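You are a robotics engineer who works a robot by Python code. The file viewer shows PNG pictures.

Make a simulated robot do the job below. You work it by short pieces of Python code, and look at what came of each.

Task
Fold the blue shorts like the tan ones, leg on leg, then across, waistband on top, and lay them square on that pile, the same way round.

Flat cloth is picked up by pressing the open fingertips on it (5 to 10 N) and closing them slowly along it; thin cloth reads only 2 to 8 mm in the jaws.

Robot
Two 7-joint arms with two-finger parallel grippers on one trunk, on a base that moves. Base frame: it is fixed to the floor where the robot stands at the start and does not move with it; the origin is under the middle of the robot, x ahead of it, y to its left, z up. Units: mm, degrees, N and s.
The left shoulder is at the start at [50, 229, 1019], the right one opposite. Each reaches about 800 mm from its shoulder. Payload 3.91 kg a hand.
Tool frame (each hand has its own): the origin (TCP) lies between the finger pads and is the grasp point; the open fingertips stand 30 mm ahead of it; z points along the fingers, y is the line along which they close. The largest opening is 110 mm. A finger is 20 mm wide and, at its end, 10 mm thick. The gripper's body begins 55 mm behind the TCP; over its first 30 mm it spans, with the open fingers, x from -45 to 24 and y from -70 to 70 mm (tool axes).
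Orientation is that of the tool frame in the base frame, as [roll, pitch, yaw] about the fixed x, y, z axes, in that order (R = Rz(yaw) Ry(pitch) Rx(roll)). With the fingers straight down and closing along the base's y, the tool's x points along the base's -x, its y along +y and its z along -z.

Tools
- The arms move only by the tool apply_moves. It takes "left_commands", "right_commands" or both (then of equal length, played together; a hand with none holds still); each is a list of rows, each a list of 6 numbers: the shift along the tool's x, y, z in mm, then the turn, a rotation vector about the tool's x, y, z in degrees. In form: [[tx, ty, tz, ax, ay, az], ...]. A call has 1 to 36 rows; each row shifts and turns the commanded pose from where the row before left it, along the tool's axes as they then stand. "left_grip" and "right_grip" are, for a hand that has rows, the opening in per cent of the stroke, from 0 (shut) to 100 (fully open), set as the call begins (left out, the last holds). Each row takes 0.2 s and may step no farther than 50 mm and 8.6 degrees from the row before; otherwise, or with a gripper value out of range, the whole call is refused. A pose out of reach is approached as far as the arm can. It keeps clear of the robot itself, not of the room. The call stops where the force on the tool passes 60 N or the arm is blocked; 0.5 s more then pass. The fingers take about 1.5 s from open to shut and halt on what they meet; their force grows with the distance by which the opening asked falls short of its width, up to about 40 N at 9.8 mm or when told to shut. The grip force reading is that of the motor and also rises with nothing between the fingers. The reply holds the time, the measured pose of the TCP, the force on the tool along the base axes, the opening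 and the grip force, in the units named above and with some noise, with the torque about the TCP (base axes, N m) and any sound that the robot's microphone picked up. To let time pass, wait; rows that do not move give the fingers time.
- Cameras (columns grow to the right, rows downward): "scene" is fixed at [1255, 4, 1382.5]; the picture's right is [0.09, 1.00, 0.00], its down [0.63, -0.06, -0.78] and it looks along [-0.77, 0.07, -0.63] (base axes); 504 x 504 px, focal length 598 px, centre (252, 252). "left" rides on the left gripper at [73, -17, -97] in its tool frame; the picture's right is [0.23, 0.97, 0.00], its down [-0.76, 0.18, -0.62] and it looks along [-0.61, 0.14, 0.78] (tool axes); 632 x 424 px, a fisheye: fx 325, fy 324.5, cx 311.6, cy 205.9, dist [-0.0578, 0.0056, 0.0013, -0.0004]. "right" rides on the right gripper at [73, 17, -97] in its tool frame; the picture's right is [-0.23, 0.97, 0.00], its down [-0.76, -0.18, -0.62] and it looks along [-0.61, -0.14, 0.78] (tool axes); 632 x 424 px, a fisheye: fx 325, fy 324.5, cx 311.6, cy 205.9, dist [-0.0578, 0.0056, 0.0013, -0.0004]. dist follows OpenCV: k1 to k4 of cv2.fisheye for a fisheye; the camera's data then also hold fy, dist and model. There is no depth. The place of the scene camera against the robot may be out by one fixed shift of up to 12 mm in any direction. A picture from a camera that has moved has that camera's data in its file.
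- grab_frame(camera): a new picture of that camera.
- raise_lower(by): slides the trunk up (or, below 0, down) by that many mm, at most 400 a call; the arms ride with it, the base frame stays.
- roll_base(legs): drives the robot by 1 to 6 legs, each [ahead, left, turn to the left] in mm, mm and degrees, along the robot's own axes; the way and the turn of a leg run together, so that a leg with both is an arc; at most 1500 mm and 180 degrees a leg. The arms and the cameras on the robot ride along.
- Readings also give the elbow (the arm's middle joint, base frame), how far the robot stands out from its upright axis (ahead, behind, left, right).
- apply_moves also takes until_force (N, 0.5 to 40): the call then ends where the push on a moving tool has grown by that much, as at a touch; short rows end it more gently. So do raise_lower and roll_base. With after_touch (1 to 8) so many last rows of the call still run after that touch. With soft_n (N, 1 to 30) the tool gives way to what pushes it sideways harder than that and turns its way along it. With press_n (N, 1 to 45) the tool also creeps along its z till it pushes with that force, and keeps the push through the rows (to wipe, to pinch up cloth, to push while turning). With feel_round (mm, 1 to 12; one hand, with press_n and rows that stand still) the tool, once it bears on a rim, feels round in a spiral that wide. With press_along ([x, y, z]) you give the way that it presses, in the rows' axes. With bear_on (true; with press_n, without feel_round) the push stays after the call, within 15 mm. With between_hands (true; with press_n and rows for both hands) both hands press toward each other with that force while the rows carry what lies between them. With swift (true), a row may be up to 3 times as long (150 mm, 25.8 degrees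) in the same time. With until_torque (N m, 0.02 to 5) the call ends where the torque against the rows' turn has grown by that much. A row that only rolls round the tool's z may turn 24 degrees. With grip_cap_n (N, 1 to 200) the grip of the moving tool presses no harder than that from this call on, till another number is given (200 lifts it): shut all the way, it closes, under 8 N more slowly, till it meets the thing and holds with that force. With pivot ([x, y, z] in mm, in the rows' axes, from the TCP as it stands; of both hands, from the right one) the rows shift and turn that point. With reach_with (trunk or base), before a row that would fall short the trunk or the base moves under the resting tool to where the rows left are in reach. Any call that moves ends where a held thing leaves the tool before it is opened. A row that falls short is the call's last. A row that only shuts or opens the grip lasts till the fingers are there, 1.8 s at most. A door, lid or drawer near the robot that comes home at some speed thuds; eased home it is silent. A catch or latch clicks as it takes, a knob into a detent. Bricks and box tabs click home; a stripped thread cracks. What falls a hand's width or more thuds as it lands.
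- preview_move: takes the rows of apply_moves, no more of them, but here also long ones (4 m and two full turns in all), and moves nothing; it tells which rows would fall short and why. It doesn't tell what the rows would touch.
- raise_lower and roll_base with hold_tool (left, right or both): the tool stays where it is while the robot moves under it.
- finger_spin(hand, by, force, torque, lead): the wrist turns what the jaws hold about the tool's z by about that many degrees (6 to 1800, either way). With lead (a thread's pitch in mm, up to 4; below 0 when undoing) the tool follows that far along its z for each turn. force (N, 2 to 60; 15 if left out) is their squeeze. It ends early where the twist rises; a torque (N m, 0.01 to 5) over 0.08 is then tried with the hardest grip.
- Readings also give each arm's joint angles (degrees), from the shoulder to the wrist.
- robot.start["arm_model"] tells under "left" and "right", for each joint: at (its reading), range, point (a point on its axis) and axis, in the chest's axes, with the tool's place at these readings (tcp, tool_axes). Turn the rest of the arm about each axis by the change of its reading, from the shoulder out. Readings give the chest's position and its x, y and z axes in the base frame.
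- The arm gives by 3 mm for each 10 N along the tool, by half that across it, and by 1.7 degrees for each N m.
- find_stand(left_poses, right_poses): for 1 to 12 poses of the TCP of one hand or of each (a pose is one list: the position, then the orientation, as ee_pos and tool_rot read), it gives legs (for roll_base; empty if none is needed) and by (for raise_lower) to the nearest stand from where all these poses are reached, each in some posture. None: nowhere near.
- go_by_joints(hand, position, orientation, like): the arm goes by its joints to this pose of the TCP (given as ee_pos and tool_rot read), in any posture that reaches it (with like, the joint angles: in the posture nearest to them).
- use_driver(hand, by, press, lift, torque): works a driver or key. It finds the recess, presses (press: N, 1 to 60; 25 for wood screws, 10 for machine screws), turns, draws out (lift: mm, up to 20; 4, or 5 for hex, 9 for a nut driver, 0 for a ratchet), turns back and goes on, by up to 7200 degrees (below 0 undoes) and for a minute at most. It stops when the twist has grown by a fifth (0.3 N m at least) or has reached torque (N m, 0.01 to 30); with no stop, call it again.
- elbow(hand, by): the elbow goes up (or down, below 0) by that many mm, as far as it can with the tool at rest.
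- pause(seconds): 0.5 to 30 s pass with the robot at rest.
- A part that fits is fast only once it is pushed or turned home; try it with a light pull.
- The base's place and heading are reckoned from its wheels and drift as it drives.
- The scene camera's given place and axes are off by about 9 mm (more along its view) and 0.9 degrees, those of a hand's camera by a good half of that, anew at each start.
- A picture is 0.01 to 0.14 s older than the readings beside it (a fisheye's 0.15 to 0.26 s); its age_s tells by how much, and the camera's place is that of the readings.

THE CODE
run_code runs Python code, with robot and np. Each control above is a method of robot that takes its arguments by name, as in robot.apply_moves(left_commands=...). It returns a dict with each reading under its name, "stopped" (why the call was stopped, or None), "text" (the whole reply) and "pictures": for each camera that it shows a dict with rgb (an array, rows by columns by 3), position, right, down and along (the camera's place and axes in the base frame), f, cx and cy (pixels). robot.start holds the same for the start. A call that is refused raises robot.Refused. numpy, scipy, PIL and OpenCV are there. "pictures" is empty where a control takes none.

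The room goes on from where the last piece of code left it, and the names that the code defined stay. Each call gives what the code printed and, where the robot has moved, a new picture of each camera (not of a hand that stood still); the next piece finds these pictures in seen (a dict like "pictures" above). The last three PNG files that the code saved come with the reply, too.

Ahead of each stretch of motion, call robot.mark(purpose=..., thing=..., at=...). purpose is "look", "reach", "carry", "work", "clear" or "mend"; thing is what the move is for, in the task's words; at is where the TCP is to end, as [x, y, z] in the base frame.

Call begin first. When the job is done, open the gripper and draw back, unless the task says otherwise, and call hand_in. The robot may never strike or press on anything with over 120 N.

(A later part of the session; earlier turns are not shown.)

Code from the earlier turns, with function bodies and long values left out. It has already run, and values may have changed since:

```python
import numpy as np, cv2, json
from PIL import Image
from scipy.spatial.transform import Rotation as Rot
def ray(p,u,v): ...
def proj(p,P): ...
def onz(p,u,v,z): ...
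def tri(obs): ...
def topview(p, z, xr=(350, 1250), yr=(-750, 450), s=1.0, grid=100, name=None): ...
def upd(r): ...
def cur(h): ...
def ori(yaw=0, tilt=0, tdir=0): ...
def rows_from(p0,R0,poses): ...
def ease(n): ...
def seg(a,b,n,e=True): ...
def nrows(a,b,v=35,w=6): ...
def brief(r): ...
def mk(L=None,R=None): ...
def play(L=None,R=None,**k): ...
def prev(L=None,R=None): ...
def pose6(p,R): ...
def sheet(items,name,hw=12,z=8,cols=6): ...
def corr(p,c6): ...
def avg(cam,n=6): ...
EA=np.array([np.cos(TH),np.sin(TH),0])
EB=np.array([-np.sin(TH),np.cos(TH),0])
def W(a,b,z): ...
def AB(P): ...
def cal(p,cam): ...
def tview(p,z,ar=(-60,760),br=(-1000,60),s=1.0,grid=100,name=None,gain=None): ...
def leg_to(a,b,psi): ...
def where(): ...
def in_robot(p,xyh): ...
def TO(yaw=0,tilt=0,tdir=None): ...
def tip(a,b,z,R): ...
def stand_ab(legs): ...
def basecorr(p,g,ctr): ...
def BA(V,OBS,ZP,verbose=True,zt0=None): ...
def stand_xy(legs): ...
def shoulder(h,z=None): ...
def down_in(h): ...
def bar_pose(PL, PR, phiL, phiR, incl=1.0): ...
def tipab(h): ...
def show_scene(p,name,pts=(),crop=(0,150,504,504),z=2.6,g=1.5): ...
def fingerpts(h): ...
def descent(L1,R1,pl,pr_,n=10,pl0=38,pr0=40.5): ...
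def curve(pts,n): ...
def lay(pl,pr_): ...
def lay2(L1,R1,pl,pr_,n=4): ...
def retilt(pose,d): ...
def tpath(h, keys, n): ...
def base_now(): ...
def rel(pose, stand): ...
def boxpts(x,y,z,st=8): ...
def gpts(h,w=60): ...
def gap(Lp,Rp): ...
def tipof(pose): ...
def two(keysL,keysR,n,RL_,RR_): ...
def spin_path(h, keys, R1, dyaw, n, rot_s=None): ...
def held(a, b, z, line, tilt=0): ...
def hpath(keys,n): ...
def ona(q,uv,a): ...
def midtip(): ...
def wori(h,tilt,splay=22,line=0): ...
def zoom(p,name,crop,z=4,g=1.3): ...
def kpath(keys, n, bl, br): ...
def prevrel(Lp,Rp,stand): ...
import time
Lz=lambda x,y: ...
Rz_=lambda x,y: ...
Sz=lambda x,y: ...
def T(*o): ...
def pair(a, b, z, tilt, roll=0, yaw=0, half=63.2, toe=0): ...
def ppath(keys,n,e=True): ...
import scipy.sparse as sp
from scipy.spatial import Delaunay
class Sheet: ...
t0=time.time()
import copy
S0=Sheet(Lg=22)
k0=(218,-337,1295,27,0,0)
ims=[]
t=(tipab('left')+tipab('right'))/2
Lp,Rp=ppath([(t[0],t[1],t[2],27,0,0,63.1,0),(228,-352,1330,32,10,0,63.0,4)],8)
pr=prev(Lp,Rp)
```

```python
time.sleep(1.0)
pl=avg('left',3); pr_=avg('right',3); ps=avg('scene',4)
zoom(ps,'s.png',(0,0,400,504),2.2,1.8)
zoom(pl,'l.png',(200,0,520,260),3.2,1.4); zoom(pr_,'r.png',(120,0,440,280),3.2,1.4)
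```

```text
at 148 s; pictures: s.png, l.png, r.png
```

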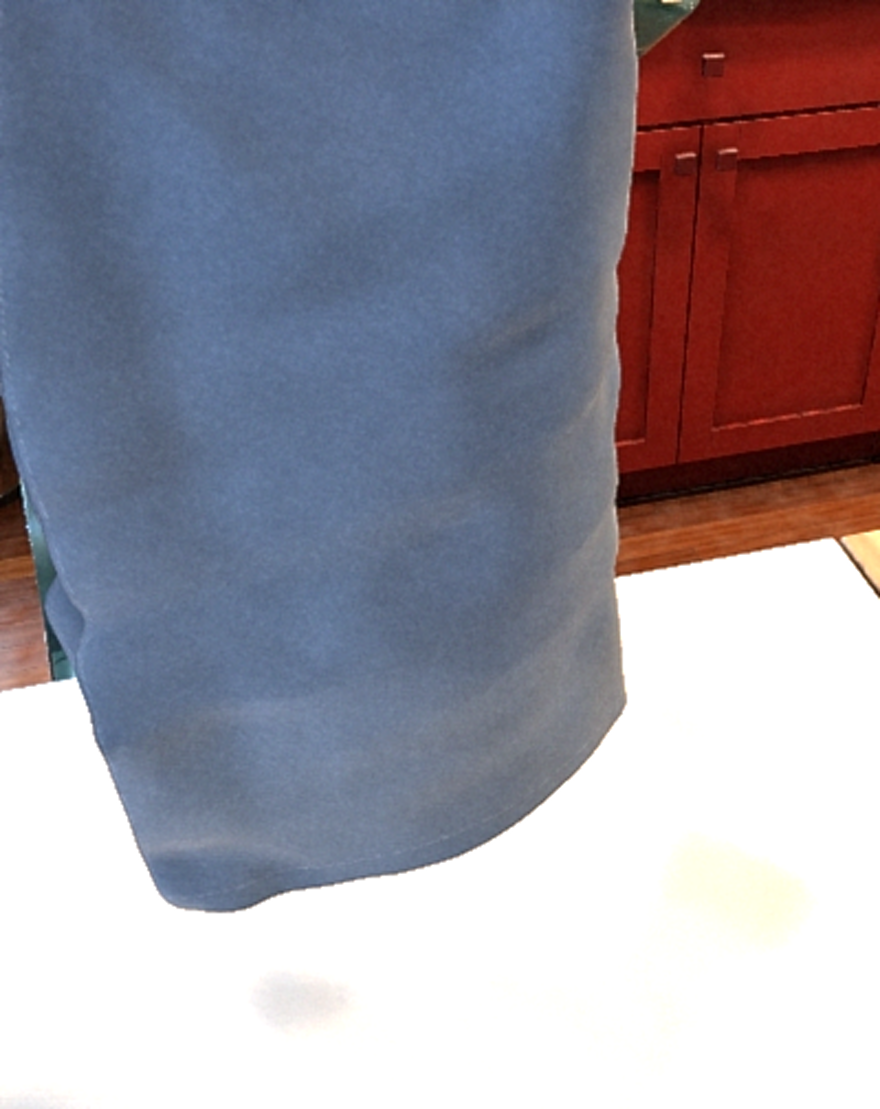

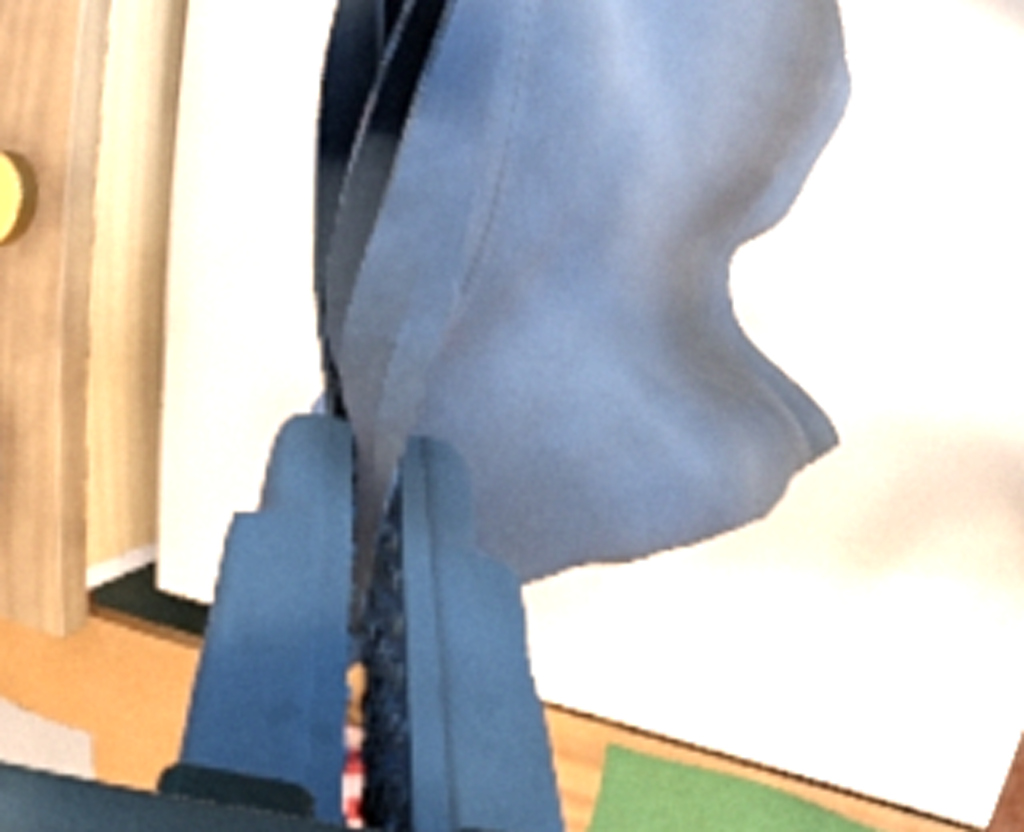

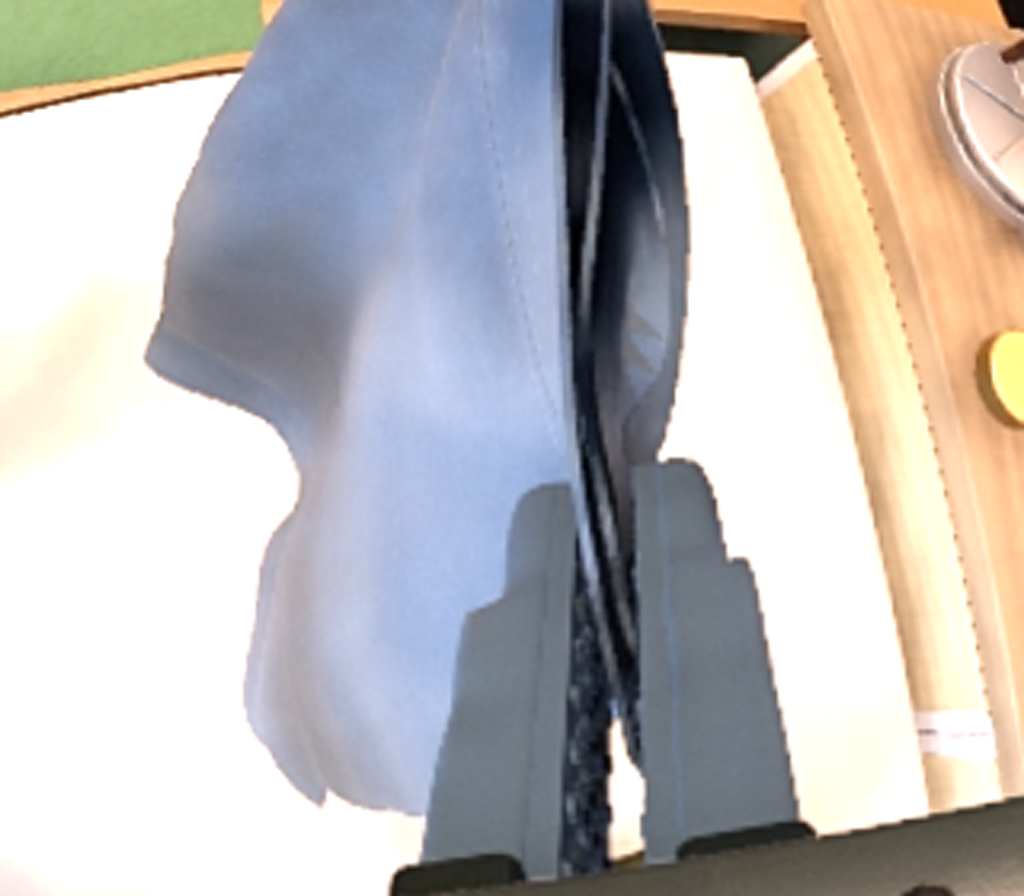

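```python
ql,qr,qs=cal(pl,'l'),cal(pr_,'r'),cal(ps,'s')
Lz=lambda x,y:(ql,200+(x+.5)/3.2-.5,(y+.5)/3.2-.5)
Rz_=lambda x,y:(qr,120+(x+.5)/3.2-.5,(y+.5)/3.2-.5)
Sz=lambda x,y:(qs,(x+.5)/2.2-.5,(y+.5)/2.2-.5)
print('inner corner of outer leg',T(Lz(838,440),Rz_(146,358)))
print('valley',T(Lz(729,275),Rz_(300,485)),'step',T(Lz(785,215),Rz_(268,545)),'tip',T(Lz(850,85),Rz_(247,700)))
def onslope(o,z0):
    # hem plane: z = z0 at b=-350, sloping 10 deg
    q,u,v=o; P,d=ray(q,u,v); P=AB(P); d=np.array([d@EA,d@EB,d[2]]); k=np.tan(np.radians(10))
    s=(z0+k*(P[1]+350)-P[2])/(d[2]-k*d[1]); return (P+s*d).round().astype(int).tolist()
for z0 in (860,875,890):
    print(z0,'scene',[onslope(Sz(*uv),z0) for uv in [(625,705),(560,790),(470,850),(380,876),(280,893),(230,911),(168,900)]])
    print(z0,'right',[onslope(Rz_(*uv),z0) for uv in [(146,358),(250,412),(300,485),(268,545),(255,620),(247,700),(322,805)]])
    print(z0,'left',[onslope(Lz(*uv),z0) for uv in [(838,440),(770,360),(729,275),(785,215),(850,85),(838,0)]])
```

```text
inner corner of outer leg (array([ 170., -260.,  960.]), [2.9, 2.9])
valley (array([ 244., -329.,  895.]), [3.6, 3.6]) step (array([ 212., -365.,  956.]), [4.2, 4.2]) tip (array([ 184., -434.,  975.]), [3.9, 3.9])
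860 scene [[192, -230, 881], [232, -278, 873], [250, -329, 864], [247, -374, 856], [237, -422, 847], [238, -446, 843], [219, -476, 838]]
860 right [[175, -235, 880], [231, -278, 873], [253, -325, 864], [228, -355, 859], [211, -395, 852], [196, -439, 844], [225, -512, 832]]
860 left [[167, -249, 878], [214, -285, 871], [245, -329, 864], [217, -371, 856], [185, -463, 840], [195, -522, 830]]
875 scene [[205, -235, 895], [244, -282, 887], [261, -331, 878], [259, -374, 871], [249, -421, 862], [250, -445, 858], [231, -474, 853]]
875 right [[174, -240, 894], [229, -281, 887], [250, -327, 879], [226, -356, 874], [210, -395, 867], [195, -438, 859], [224, -509, 847]]
875 left [[167, -251, 892], [213, -286, 886], [243, -329, 879], [215, -370, 871], [184, -459, 856], [194, -517, 846]]
890 scene [[218, -241, 909], [256, -285, 901], [273, -333, 893], [270, -375, 886], [261, -421, 877], [262, -444, 873], [244, -472, 869]]
890 right [[174, -244, 909], [227, -285, 901], [248, -330, 894], [224, -358, 889], [209, -396, 882], [194, -438, 875], [222, -507, 862]]
890 left [[167, -253, 907], [211, -287, 901], [241, -329, 894], [214, -369, 887], [184, -456, 871], [193, -512, 861]]
at 148 s; pictures: none, as the robot has not moved
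```

```python
YT=27
class Sheet2(Sheet):
    def __init__(s,**k):
        super().__init__(**k)
        s.cl=[np.where((abs(s.U[:,0]*1000-x)<13)&(s.U[:,1]*1000<32))[0] for x in (29,156)]
        s.top=(s.U[:,1]<0.25)*0.007
    def clamp(s,key):
        a,b,z,tilt,roll,yaw,half,toe=key
        G=Rot.from_euler('z',yaw,degrees=True)*Rot.from_euler('x',roll,degrees=True); out=[]
        for idx,x,sg in zip(s.cl,(29,156),(1,-1)):
            R=G*Rot.from_euler('z',-sg*toe,degrees=True)*Rot.from_euler('y',-tilt,degrees=True)
            loc=np.c_[np.zeros(len(idx)),x-s.U[idx,0]*1000,YT-s.U[idx,1]*1000]
            out.append(np.array([a,b,z])+G.apply([0,sg*half,0])+R.apply(loc))
        return np.vstack(out)/1000
    def init(s,key,curl=0):
        super().init(key,curl); s.X[:,2]-=(45-YT)/1000; s.key[6]=63.5
def pileground(S):
    def g(a,b):
        sm=lambda x:np.clip(x/14+.5,0,1)
        legs=sm(a-282)*sm(480-a)*sm(-620-b)*sm(b+906)
        waist=sm(a-282)*sm(549-a)*sm(-620-b)*sm(b-np.interp(a,[284,480,549],[-904,-837,-811]))
        return (805+11*legs+11*waist)/1000+S.top
    return g
def isokey(ac,phi,tilt,toe=0,cut=0,Ah=483,B0=-617,bc=-770,z0=828,half=63):
    M=np.array([Ah-(482-YT),B0-92.5]); n=np.array([-np.cos(np.radians(phi)),np.sin(np.radians(phi))])
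    d=(M-[ac,bc])@n; f=M-d*n
    return (f[0],f[1],z0+d+cut,tilt,phi,-phi,half,toe)
def topdraw(S,sc=0.75):
    X=S.X*1000; im=np.full((400,330,3),255,np.uint8); f=lambda a,b:np.c_[(-560-np.asarray(b))*sc,(680-np.asarray(a))*sc]
    n=np.cross(X[S.T[:,1]]-X[S.T[:,0]],X[S.T[:,2]]-X[S.T[:,0]]); n/=np.linalg.norm(n,axis=1)[:,None]; P=f(X[:,0],X[:,1])
    for k in np.argsort(X[:,2][S.T].mean(1)):
        sh=0.35+0.65*abs(n[k]@np.array([.3,.4,.86])); col=(int(90*sh),int(140*sh),int(240*sh)) if n[k,2]>0 else (int(240*sh),int(140*sh),int(90*sh))
        cv2.fillConvexPoly(im,(P[S.T[k]]*16).astype(np.int32),col,cv2.LINE_AA,4)
    cv2.polylines(im,[P[S.rows[-1]].astype(np.int32)],False,(0,200,0),2)
    cv2.polylines(im,[f([282,548,549,480,480,284],[-628,-619,-811,-837,-908,-904]).astype(np.int32)],True,(0,0,0),1)
    sd=np.full((330,330,3),255,np.uint8)
    for x,col in((0.03,(255,0,0)),(0.15,(0,150,0)),(0.3,(0,0,255))):
        ii=[r[np.argmin(abs(S.U[r,0]-x))] for r in S.rows]
        cv2.polylines(sd,[np.c_[(X[ii,0]-150)*.6,(1340-X[ii,2])*.6].astype(np.int32)],False,col,1,cv2.LINE_AA)
    cv2.line(sd,(int(132*.6),int(514*.6)),(int(399*.6),int(514*.6)),(0,0,0),1)
    return np.vstack([im,sd])
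for ac,ph in((520,8),(483,8),(450,8),(400,5),(340,2),(282,0)): print(ac,ph,np.round(isokey(ac,ph,40)))
S1=Sheet2(Lg=17,mu=0.8); k0=(545,-780,1335,45,0,0); S1.init(k0,-30); S1.go([(545,-780,1335,45,0,0,63,0)],0.3,damp=6,rest=0.7); S1.go([(545,-780,1335,45,10,0,63,4)],0.8,damp=5,rest=1.2); print(S1.hem(3))
S2=Sheet2(Lg=14,mu=0.8); S2.init(k0,-30); S2.go([(545,-780,1335,45,0,0,63,0)],0.3,damp=6,rest=0.7); S2.go([(545,-780,1335,45,10,0,63,4)],0.8,damp=5,rest=1.2); print(S2.hem(3))
Image.fromarray(np.hstack([topdraw(S1),topdraw(S2)])).save('sim.png')
```

```text
520 8 [ 519. -778. 1324.   40.    8.   -8.   63.    0.]
483 8 [ 483. -773. 1287.   40.    8.   -8.   63.    0.]
450 8 [ 450. -769. 1254.   40.    8.   -8.   63.    0.]
400 5 [ 402. -742. 1204.   40.    5.   -5.   63.    0.]
340 2 [ 342. -720. 1142.   40.    2.   -2.   63.    0.]
282 0 [ 282. -710. 1082.   40.    0.    0.   63.    0.]
[[546, -636, 898], [544, -685, 889], [550, -734, 880], [565, -780, 872], [568, -828, 863], [546, -871, 853], [526, -897, 846]]
[[556, -641, 897], [544, -688, 889], [545, -737, 880], [565, -781, 872], [578, -827, 864], [551, -865, 853], [524, -884, 845]]
at 148 s; pictures: sim.png
```

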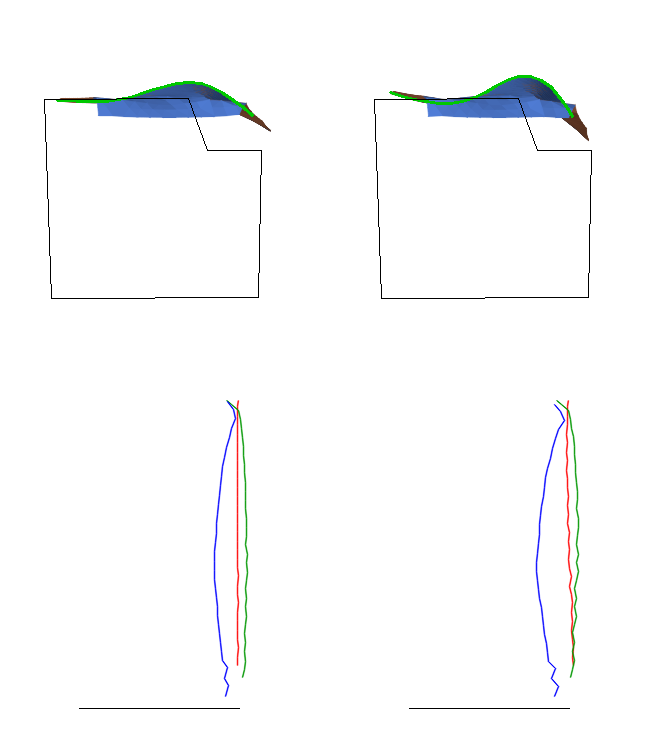

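```python
def mkvar(Lg,mu,k0,shift=0,curl=-30):
    S=Sheet2(Lg=Lg,mu=mu,h=19); S.ground=pileground(S)
    kk=list(k0); kk[4]=0 if shift==0 else k0[4]+shift; kk[5]=0
    S.init(kk[:6],curl); S.go([kk],0.4,damp=6,rest=0.6); S.go([k0],0.8,damp=5,rest=0.9); return S
def report(S):
    X=S.X*1000; r=S.rows
    le=[X[q[0]] for q in r]; re=[X[q[-1]] for q in r]
    nl=min(le,key=lambda p:p[0]); nr=min(re,key=lambda p:p[0])
    return dict(hemL=le[-1][:2].round().tolist(),hemR=re[-1][:2].round().tolist(),noseL=nl[:2].round().tolist(),noseR=nr[:2].round().tolist(),zmax=round(X[S.U[:,1]>0.06,2].max()))
K0=(545,-775,1335,50,8,-8,63,8)
VAR=[mkvar(14,0.8,K0),mkvar(20,0.5,K0),mkvar(20,1.0,K0),mkvar(28,0.8,K0)]
def run(P1,P2,var=VAR,T1=3.0,T2=2.5):
    a=[];b=[]
    for S_ in var:
        S=copy.deepcopy(S_); S.go(P1,T1,damp=2,rest=0.2); a.append(topdraw(S)); h=report(S)
        if P2:
            S.go(P2,T2,damp=2,rest=0.2); b.append(topdraw(S)[:400]); print(h['hemL'],h['hemR'],'->',report(S))
        else: print(h)
    Image.fromarray(np.vstack([np.hstack(a)]+([np.hstack(b)] if P2 else []))).save('sim.png')
P1=[(530,-768,1290,48,7,-7,63,8),(480,-752,1264,42,5,-5,63,6),(420,-735,1252,35,3.5,-3.5,63,4),(340,-720,1172,25,2,-2,63,2),(275,-710,1092,15,0,0,63,0)]
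P2=[(300,-710,1050,12,0,0,63,0),(400,-710,965,10,0,0,63,0),(470,-710,895,10,0,0,63,0),(520,-710,842,10,0,0,63,0)]
t0=time.time(); run(P1,P2); print(time.time()-t0)
```

```text
[498.0, -654.0] [470.0, -880.0] -> {'hemL': [503.0, -657.0], 'hemR': [468.0, -878.0], 'noseL': [293.0, -667.0], 'noseR': [346.0, -801.0], 'zmax': 892}
[484.0, -638.0] [492.0, -917.0] -> {'hemL': [484.0, -639.0], 'hemR': [492.0, -917.0], 'noseL': [273.0, -617.0], 'noseR': [277.0, -912.0], 'zmax': 836}
[487.0, -638.0] [497.0, -917.0] -> {'hemL': [488.0, -638.0], 'hemR': [497.0, -916.0], 'noseL': [272.0, -619.0], 'noseR': [283.0, -914.0], 'zmax': 837}
[501.0, -643.0] [499.0, -922.0] -> {'hemL': [501.0, -643.0], 'hemR': [499.0, -922.0], 'noseL': [287.0, -614.0], 'noseR': [285.0, -909.0], 'zmax': 846}
25.579768180847168
at 148 s; pictures: sim.png
```

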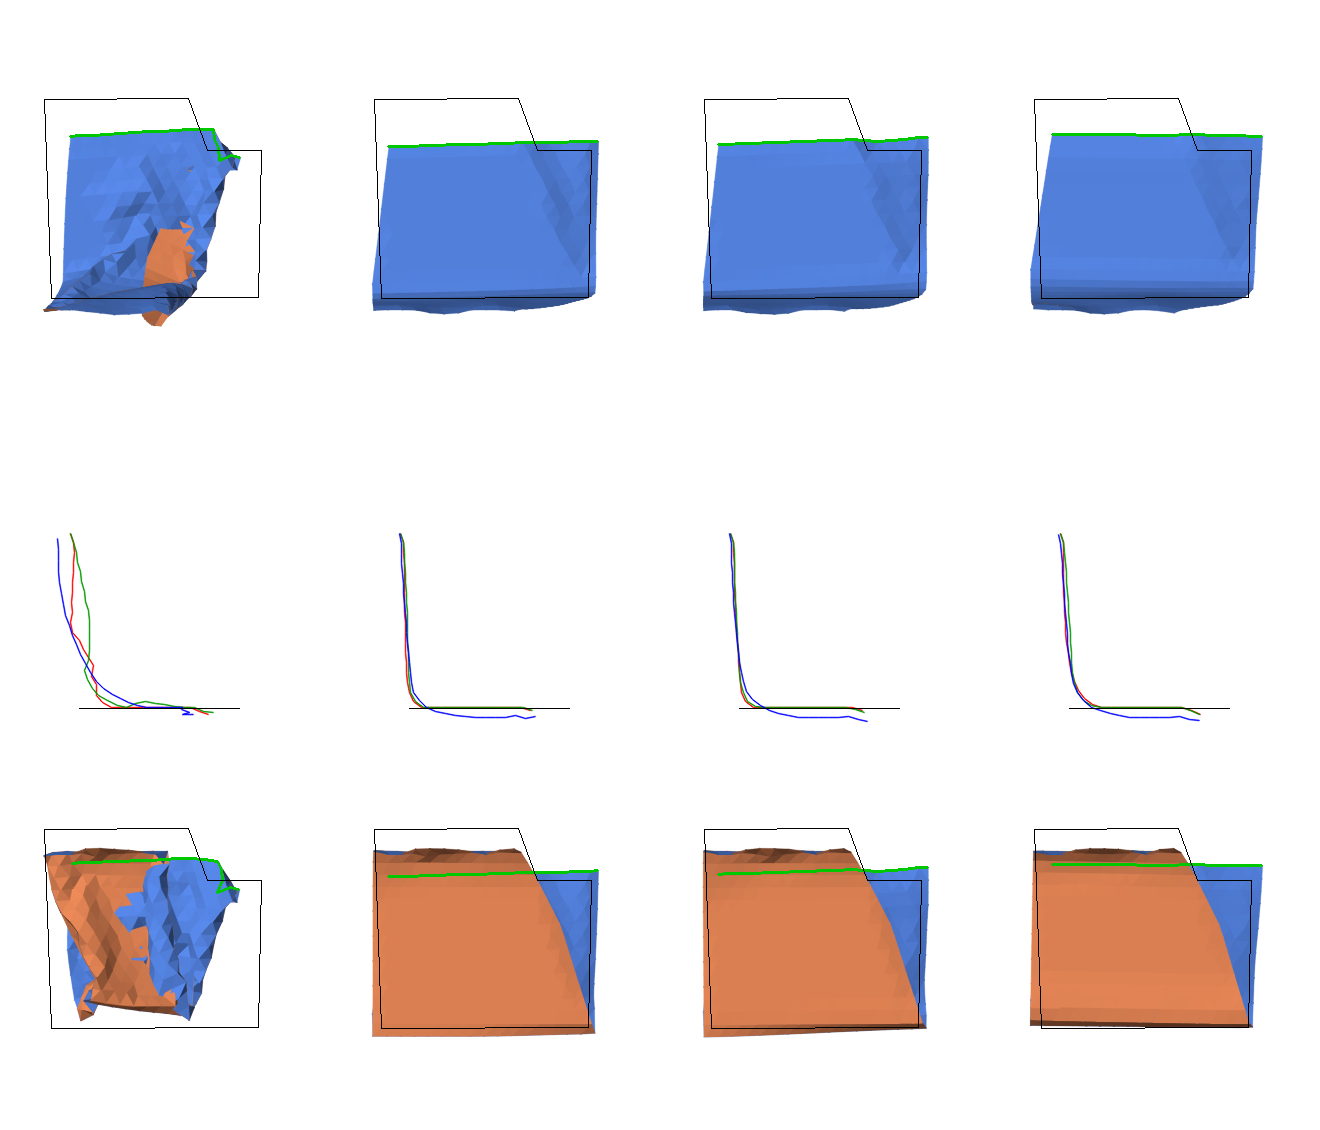

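```python
def K0f(r): 
    k=isokey(545,r,50,8); return (548,k[1],k[2]-12+ (r-8)*0.5,50,r,-r,63,8)
def P1f(r):
    f=lambda ac,ph:isokey(ac,ph,0)[1]
    return [(533,f(500,r),1292,48,r,-r,63,8),(482,f(470,r*.85),1264,42,r*.85,-r*.85,63,6),(420,f(440,r*.65),1252,35,r*.65,-r*.65,63,4),(340,f(360,r*.35),1174,25,r*.35,-r*.35,63,2),(275,-710,1094,15,0,0,63,0)]
print(np.round(K0f(10)),np.round(P1f(10)))
a=[];b=[]
for Lg,mu,r,sh in((16,.8,10,0),(20,.8,10,0),(16,.8,15,4),(20,.8,17,4)):
    S=mkvar(Lg,mu,K0f(r),sh); print(S.hem(3)); S.go(P1f(r),3.0,damp=2,rest=.2); a.append(topdraw(S)); h=report(S); S.go(P2,2.5,damp=2,rest=.2); b.append(topdraw(S)[:400]); print(h['hemL'],h['hemR'],report(S))
Image.fromarray(np.vstack([np.hstack(a),np.hstack(b)])).save('sim.png')
```

```text
[ 548. -800. 1337.   50.   10.  -10.   63.    8.] [[ 533. -792. 1292.   48.   10.  -10.   63.    8.]
 [ 482. -775. 1264.   42.    8.   -8.   63.    6.]
 [ 420. -757. 1252.   35.    6.   -6.   63.    4.]
 [ 340. -730. 1174.   25.    4.   -4.   63.    2.]
 [ 275. -710. 1094.   15.    0.    0.   63.    0.]]
[[584, -671, 893], [555, -709, 886], [529, -756, 877], [537, -809, 867], [547, -862, 857], [524, -911, 847], [518, -920, 845]]
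[490.0, -653.0] [484.0, -856.0] {'hemL': [490.0, -660.0], 'hemR': [475.0, -867.0], 'noseL': [312.0, -633.0], 'noseR': [306.0, -759.0], 'zmax': 910}
[[575, -660, 894], [559, -705, 886], [541, -757, 876], [530, -810, 867], [527, -864, 857], [525, -918, 848], [525, -930, 846]]
[491.0, -643.0] [499.0, -921.0] {'hemL': [491.0, -643.0], 'hemR': [498.0, -921.0], 'noseL': [278.0, -621.0], 'noseR': [285.0, -916.0], 'zmax': 837}
[[515, -715, 897], [557, -738, 890], [590, -779, 880], [567, -825, 866], [532, -865, 851], [516, -916, 837], [514, -927, 834]]
[473.0, -693.0] [489.0, -926.0] {'hemL': [471.0, -692.0], 'hemR': [474.0, -929.0], 'noseL': [337.0, -746.0], 'noseR': [269.0, -830.0], 'zmax': 889}
[[519, -710, 901], [556, -739, 892], [589, -781, 880], [580, -832, 865], [546, -873, 849], [519, -918, 833], [514, -928, 830]]
[471.0, -694.0] [503.0, -940.0] {'hemL': [472.0, -692.0], 'hemR': [494.0, -945.0], 'noseL': [326.0, -705.0], 'noseR': [277.0, -863.0], 'zmax': 890}
at 148 s; pictures: sim.png
```

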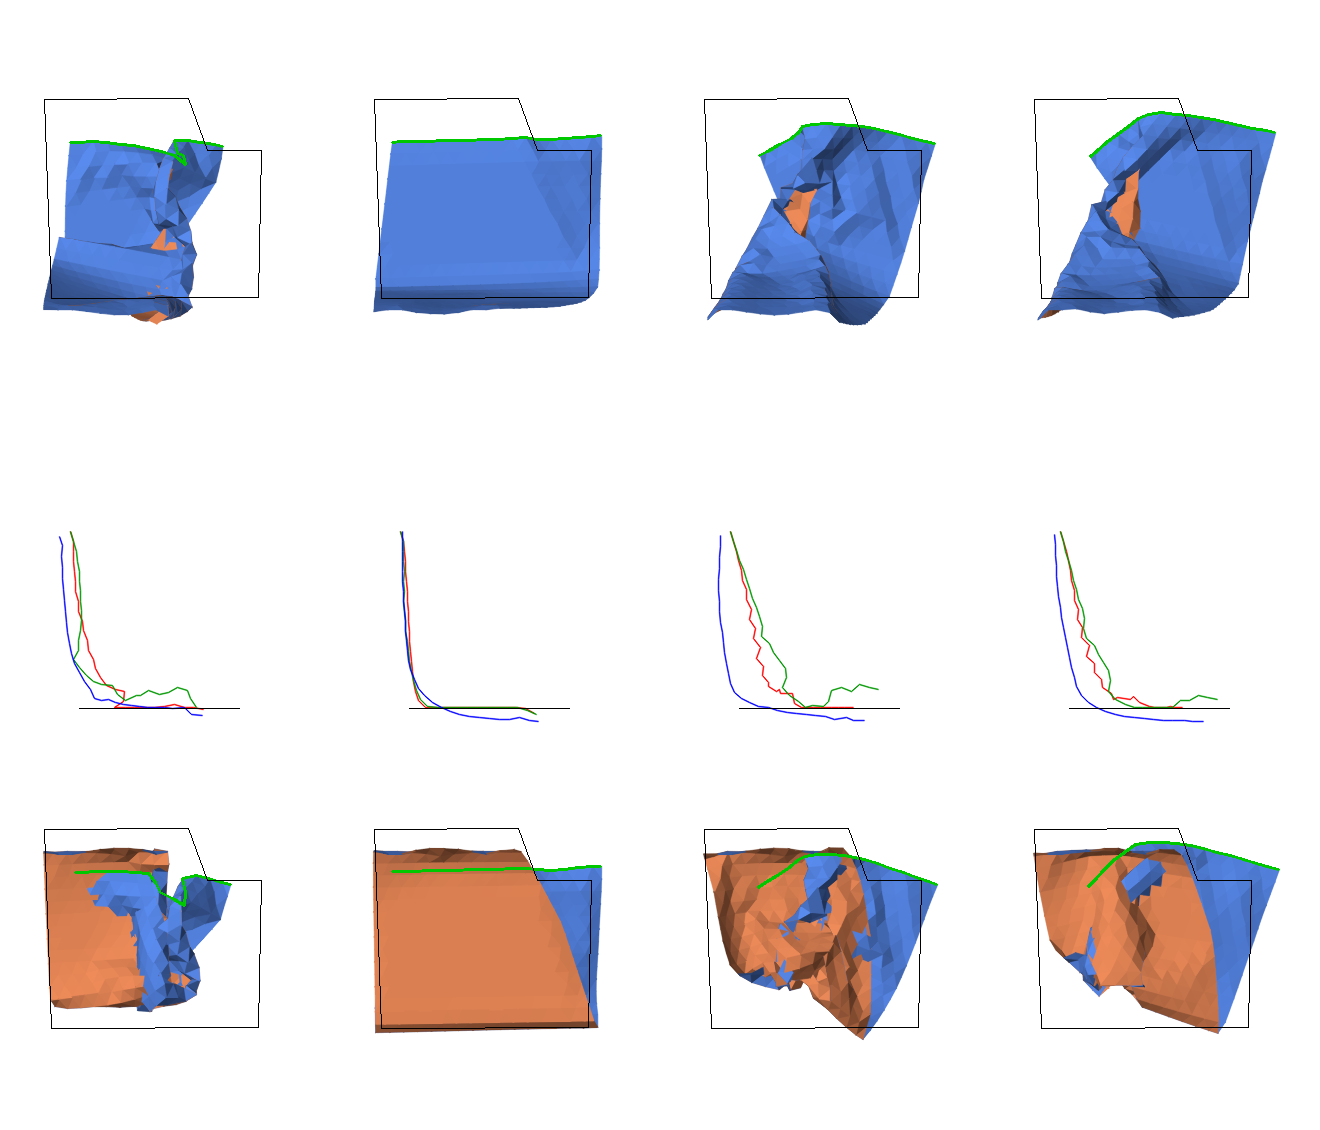

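```python
a=[];b=[]
for Lg,mu,r,sh,toe,half in((16,.8,10,0,25,61),(16,.8,13,6,25,61),(20,.8,15,4,25,61),(16,.8,13,6,40,57)):
    k=list(K0f(r)); k[6]=63;k[7]=0; S=mkvar(Lg,mu,k,sh); h0=S.hem(3)
    k[6]=half;k[7]=toe; S.go([k],0.8,damp=4,rest=1.0); print([x[:2] for x in h0],'\n  ',[x[:2] for x in S.hem(3)])
    P=[list(p) for p in P1f(r)]
    for p,f in zip(P,(1,.9,.7,.35,0)): p[7]=toe*f; p[6]=63-(63-half)*f*f
    S.go(P,3.0,damp=2,rest=.2); a.append(topdraw(S)); h=report(S); S.go(P2,2.5,damp=2,rest=.2); b.append(topdraw(S)[:400]); print(h['hemL'],h['hemR'],report(S))
Image.fromarray(np.vstack([np.hstack(a),np.hstack(b)])).save('sim.png')
```

```text
[[543, -659], [551, -706], [554, -760], [553, -815], [543, -868], [512, -912], [504, -920]] 
   [[590, -677], [560, -715], [523, -755], [507, -805], [528, -855], [542, -907], [543, -919]]
[495.0, -654.0] [468.0, -930.0] {'hemL': [495.0, -654.0], 'hemR': [467.0, -930.0], 'noseL': [283.0, -625.0], 'noseR': [267.0, -895.0], 'zmax': 865}
[[517, -691], [553, -724], [578, -771], [559, -820], [533, -867], [516, -918], [513, -929]] 
   [[551, -687], [574, -729], [574, -781], [531, -813], [506, -858], [521, -909], [525, -920]]
[483.0, -680.0] [457.0, -930.0] {'hemL': [498.0, -666.0], 'hemR': [439.0, -926.0], 'noseL': [334.0, -679.0], 'noseR': [327.0, -742.0], 'zmax': 890}
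[[524, -687], [553, -725], [576, -773], [567, -825], [542, -873], [519, -921], [515, -931]] 
   [[570, -681], [581, -727], [577, -780], [540, -819], [511, -862], [510, -915], [511, -926]]
[488.0, -644.0] [495.0, -923.0] {'hemL': [488.0, -645.0], 'hemR': [495.0, -923.0], 'noseL': [273.0, -623.0], 'noseR': [281.0, -918.0], 'zmax': 839}
[[517, -691], [553, -724], [578, -771], [559, -820], [533, -867], [516, -918], [513, -929]] 
   [[596, -686], [580, -731], [546, -772], [508, -810], [507, -862], [532, -910], [538, -920]]
[481.0, -644.0] [487.0, -922.0] {'hemL': [482.0, -644.0], 'hemR': [486.0, -922.0], 'noseL': [270.0, -620.0], 'noseR': [273.0, -915.0], 'zmax': 841}
at 148 s; pictures: sim.png
```

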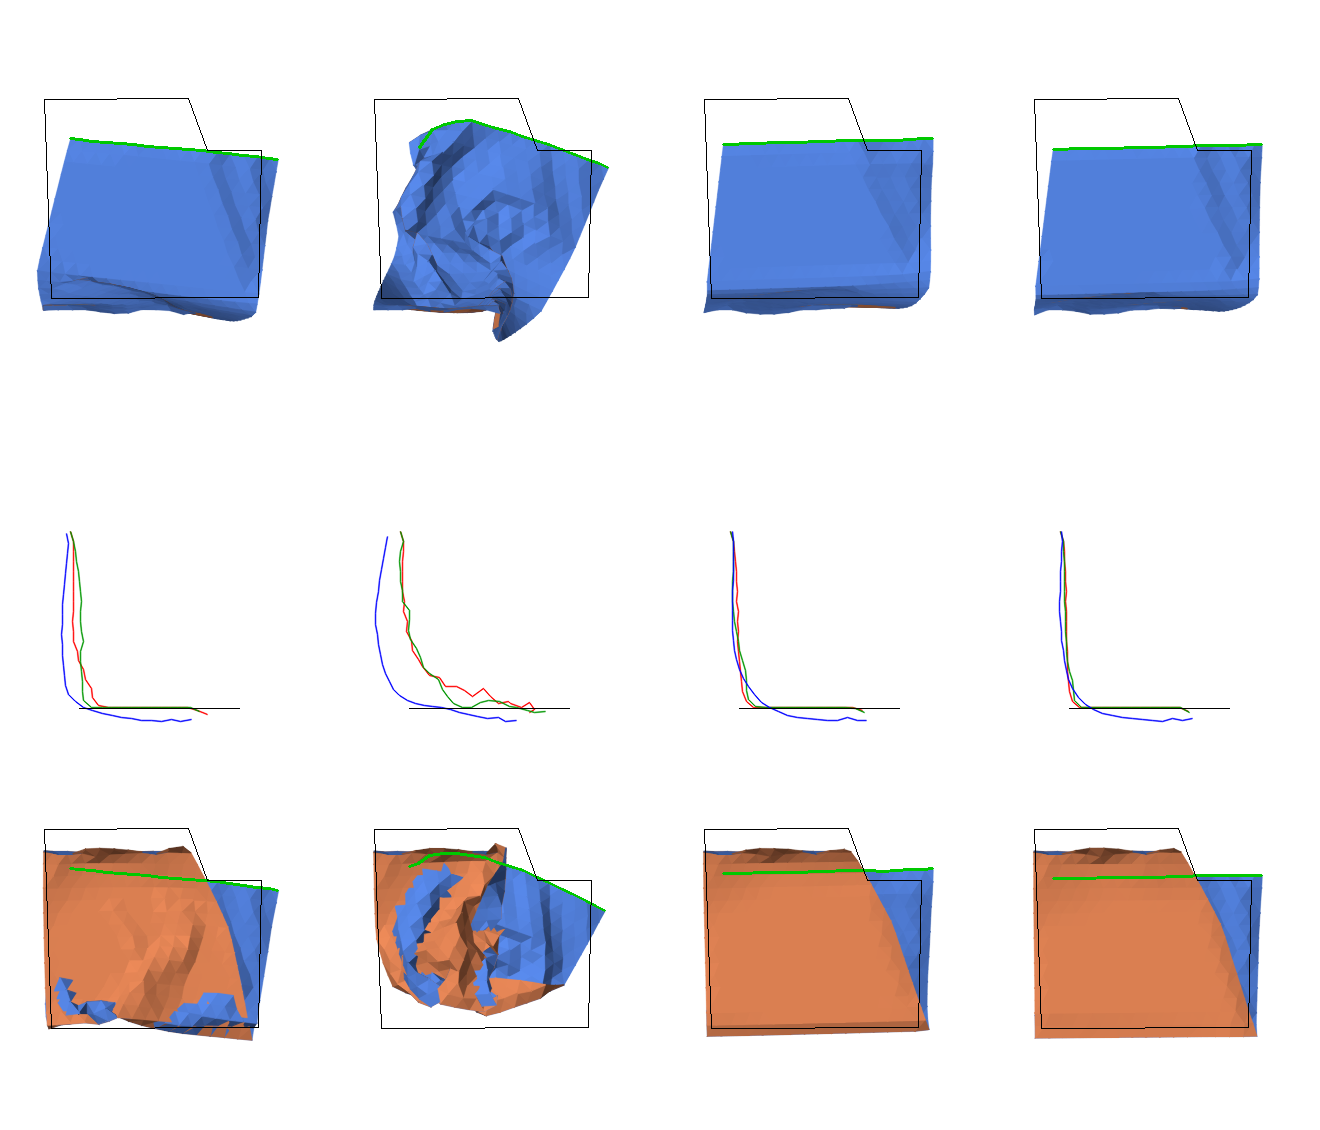

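```python
t=(tipab('left')+tipab('right'))/2
Lp,Rp=ppath([(t[0],t[1],t[2],32,10,0,62.8,4),(240,-365,1332,32,8.5,0,60.5,28)],8)
pr=prev(Lp,Rp); print(gap(Lp,Rp))
def full(r,toe,half,t0=50,a0=548):
    k=list(K0f(r)); k[0]=a0; k[3]=t0; k[6]=half; k[7]=toe
    P=[list(p) for p in P1f(r)]; P[0][0]=a0-15; P[0][3]=t0-2; P[1][3]=t0-8
    for p,f in zip(P,(1,.9,.7,.35,0)): p[7]=toe*f; p[6]=63-(63-half)*f*f
    return [k]+P
def low(K,dz): return [(k[0],k[1],k[2]-dz)+tuple(k[3:]) for k in K]
for dz,t0,st in((0,50,(-150,-760,0)),(0,60,(-150,-760,0)),(0,60,(-150,-740,-5)),(80,50,(-150,-760,0)),(160,45,(-150,-760,0)),(160,50,(-150,-740,0))):
    K=full(8.5,28,60.5,t0); K=[(320,st[1],1332,32,8.5,0,60.5,28)]+K
    P=[pair(*k) for k in low(K,dz)]; print(dz,t0,st,end=': '); pr=prevrel([p[0] for p in P],[p[1] for p in P],st)
```

```text
every row is in reach
[45, 49, 55, 61, 68, 74, 73, 71]
0 50 (-150, -760, 0): left hand would fall short: row 2, 3, 4 (row 2: the arm is stretched; short by 130.0 mm and 11.0 degrees; another posture of the arm reaches the last pose; with reach_with the robot looks for a place from which the rows are in reach)
0 60 (-150, -760, 0): left hand would fall short: row 2, 3 (row 2: the arm is stretched; short by 99.0 mm and 13.0 degrees; another posture of the arm reaches the last pose; with reach_with the robot looks for a place from which the rows are in reach)
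0 60 (-150, -740, -5): left hand would fall short: row 2, 3 (row 2: the arm is stretched; short by 71.0 mm and 9.0 degrees; another posture of the arm reaches the last pose; with reach_with the robot looks for a place from which the rows are in reach)
80 50 (-150, -760, 0): left hand would fall short: row 2, 3 (row 2: the arm is stretched; short by 58.0 mm and 5.0 degrees; another posture of the arm reaches the last pose; with reach_with the robot looks for a place from which the rows are in reach)
160 45 (-150, -760, 0): left hand would fall short: row 2 (row 2: the arm is stretched; short by 29.0 mm and 2.0 degrees; another posture of the arm reaches the last pose; with reach_with the robot looks for a place from which the rows are in reach)
160 50 (-150, -740, 0): left hand would fall short: row 2 (row 2: the arm is stretched; short by 15.0 mm and 1.0 degrees; another posture of the arm reaches the last pose; with reach_with the robot looks for a place from which the rows are in reach)
at 148 s; pictures: scene
```

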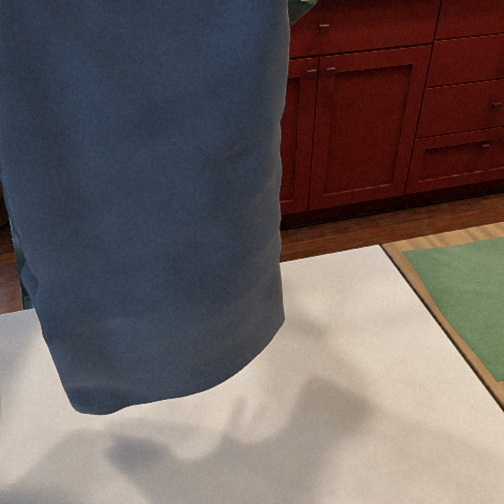

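```python
def wd(key,st,cz):
    out=[]
    for (p,R),s in zip(pair(*key),(1,-1)):
        w=AB(p-R.apply([0,0,190])); ps_=np.radians(st[2])
        sh=np.array([st[0]+50*np.cos(ps_)-s*229*np.sin(ps_)-2,st[1]+50*np.sin(ps_)+s*229*np.cos(ps_),cz])
        out.append(round(np.linalg.norm(w-sh)))
    return out
for t0 in (50,60):
  for a0 in (530,548):
    K=full(8.5,28,60.5,t0,a0)
    for st in((-150,-740,0),(-150,-740,-6),(-152,-720,-10)):
        print(t0,a0,st,[wd(K[0],st,cz) for cz in(1115,1195,1275)],'end',[wd((520,-710,840,tl,0,0,63,0),st,cz) for tl,cz in((10,1115),(15,1195),(25,1195),(30,1275))])
```

```text
50 530 (-150, -740, 0) [[683, 595], [642, 556], [608, 526]] end [[594, 602], [593, 602], [565, 574], [583, 592]]
50 530 (-150, -740, -6) [[663, 615], [621, 578], [586, 549]] end [[570, 626], [570, 625], [542, 597], [562, 614]]
50 530 (-152, -720, -10) [[654, 632], [611, 595], [576, 568]] end [[558, 641], [559, 639], [531, 611], [551, 627]]
50 548 (-150, -740, 0) [[698, 610], [658, 572], [625, 544]] end [[594, 602], [593, 602], [565, 574], [583, 592]]
50 548 (-150, -740, -6) [[678, 631], [636, 594], [602, 567]] end [[570, 626], [570, 625], [542, 597], [562, 614]]
50 548 (-152, -720, -10) [[669, 648], [626, 612], [592, 585]] end [[558, 641], [559, 639], [531, 611], [551, 627]]
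60 530 (-150, -740, 0) [[653, 564], [614, 527], [582, 500]] end [[594, 602], [593, 602], [565, 574], [583, 592]]
60 530 (-150, -740, -6) [[633, 584], [592, 549], [559, 523]] end [[570, 626], [570, 625], [542, 597], [562, 614]]
60 530 (-152, -720, -10) [[624, 601], [582, 567], [549, 542]] end [[558, 641], [559, 639], [531, 611], [551, 627]]
60 548 (-150, -740, 0) [[668, 579], [630, 543], [599, 518]] end [[594, 602], [593, 602], [565, 574], [583, 592]]
60 548 (-150, -740, -6) [[648, 600], [608, 565], [576, 541]] end [[570, 626], [570, 625], [542, 597], [562, 614]]
60 548 (-152, -720, -10) [[638, 617], [598, 584], [565, 560]] end [[558, 641], [559, 639], [531, 611], [551, 627]]
at 148 s; pictures: none, as the robot has not moved
```

```python
robot.mark(purpose='carry',thing='blue shorts',at=W(225,-365,1355).tolist())
t=(tipab('left')+tipab('right'))/2
Lp,Rp=ppath([(t[0],t[1],t[2],32,10,0,62.8,4),(235,-360,1332,34,8.5,0,60.5,27)],7)
pr=prev(Lp,Rp)
if 'every row' in pr['text']:
    r=play(Lp,Rp)
    where()
```

```text
every row is in reach
t 150.0 stopped None
  left [794.9, 42.4, 1365.2] [-149.0, -11.6, -117.4] F [0.7, -3.0, -1.4] w 4.3 g 35.7 elb [548.0, 245.0, 1317.0]
  right [823.6, -107.7, 1343.4] [137.7, -24.3, 143.3] F [-0.6, 2.2, -0.7] w 6.5 g 33.0 elb [726.9, -441.9, 1254.0]
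base a,b,psi [-228.2 -388.2] 0.2 chest z 1115.7 stands out [500.0, 300.0, 420.0, 440.0]
  left tip [ 236.  -300.4 1340. ] joints [133.9, 26.2, -79.3, 63.3, -58.3, 99.1, -72.0]
  right tip [ 234.8 -419.2 1323.2] joints [117.5, 28.4, -59.9, 77.8, -67.6, 87.4, -56.8]
at 150 s; pictures: scene, right, left
```

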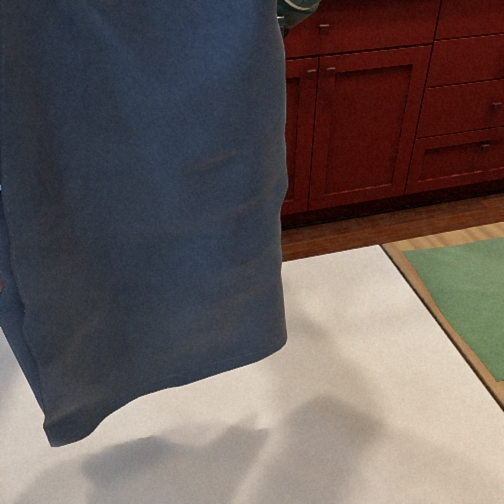

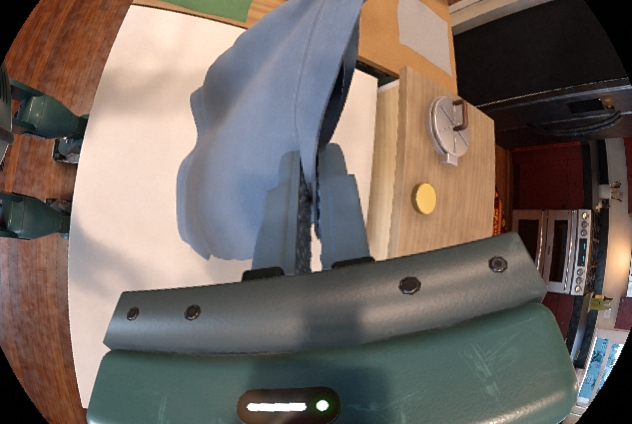

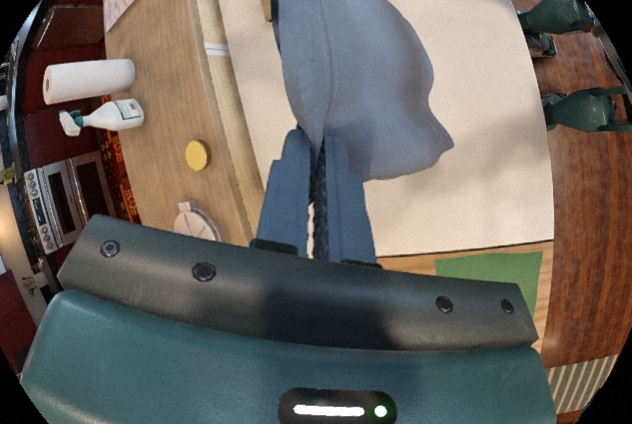

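```python
time.sleep(1.0)
pl=avg('left',3); pr_=avg('right',3); ps=avg('scene',4)
zoom(ps,'s.png',(0,0,400,504),2.2,1.8)
zoom(pl,'l.png',(200,0,520,260),3.2,1.4); zoom(pr_,'r.png',(120,0,440,280),3.2,1.4)
```

```text
at 152 s; pictures: s.png, l.png, r.png
```

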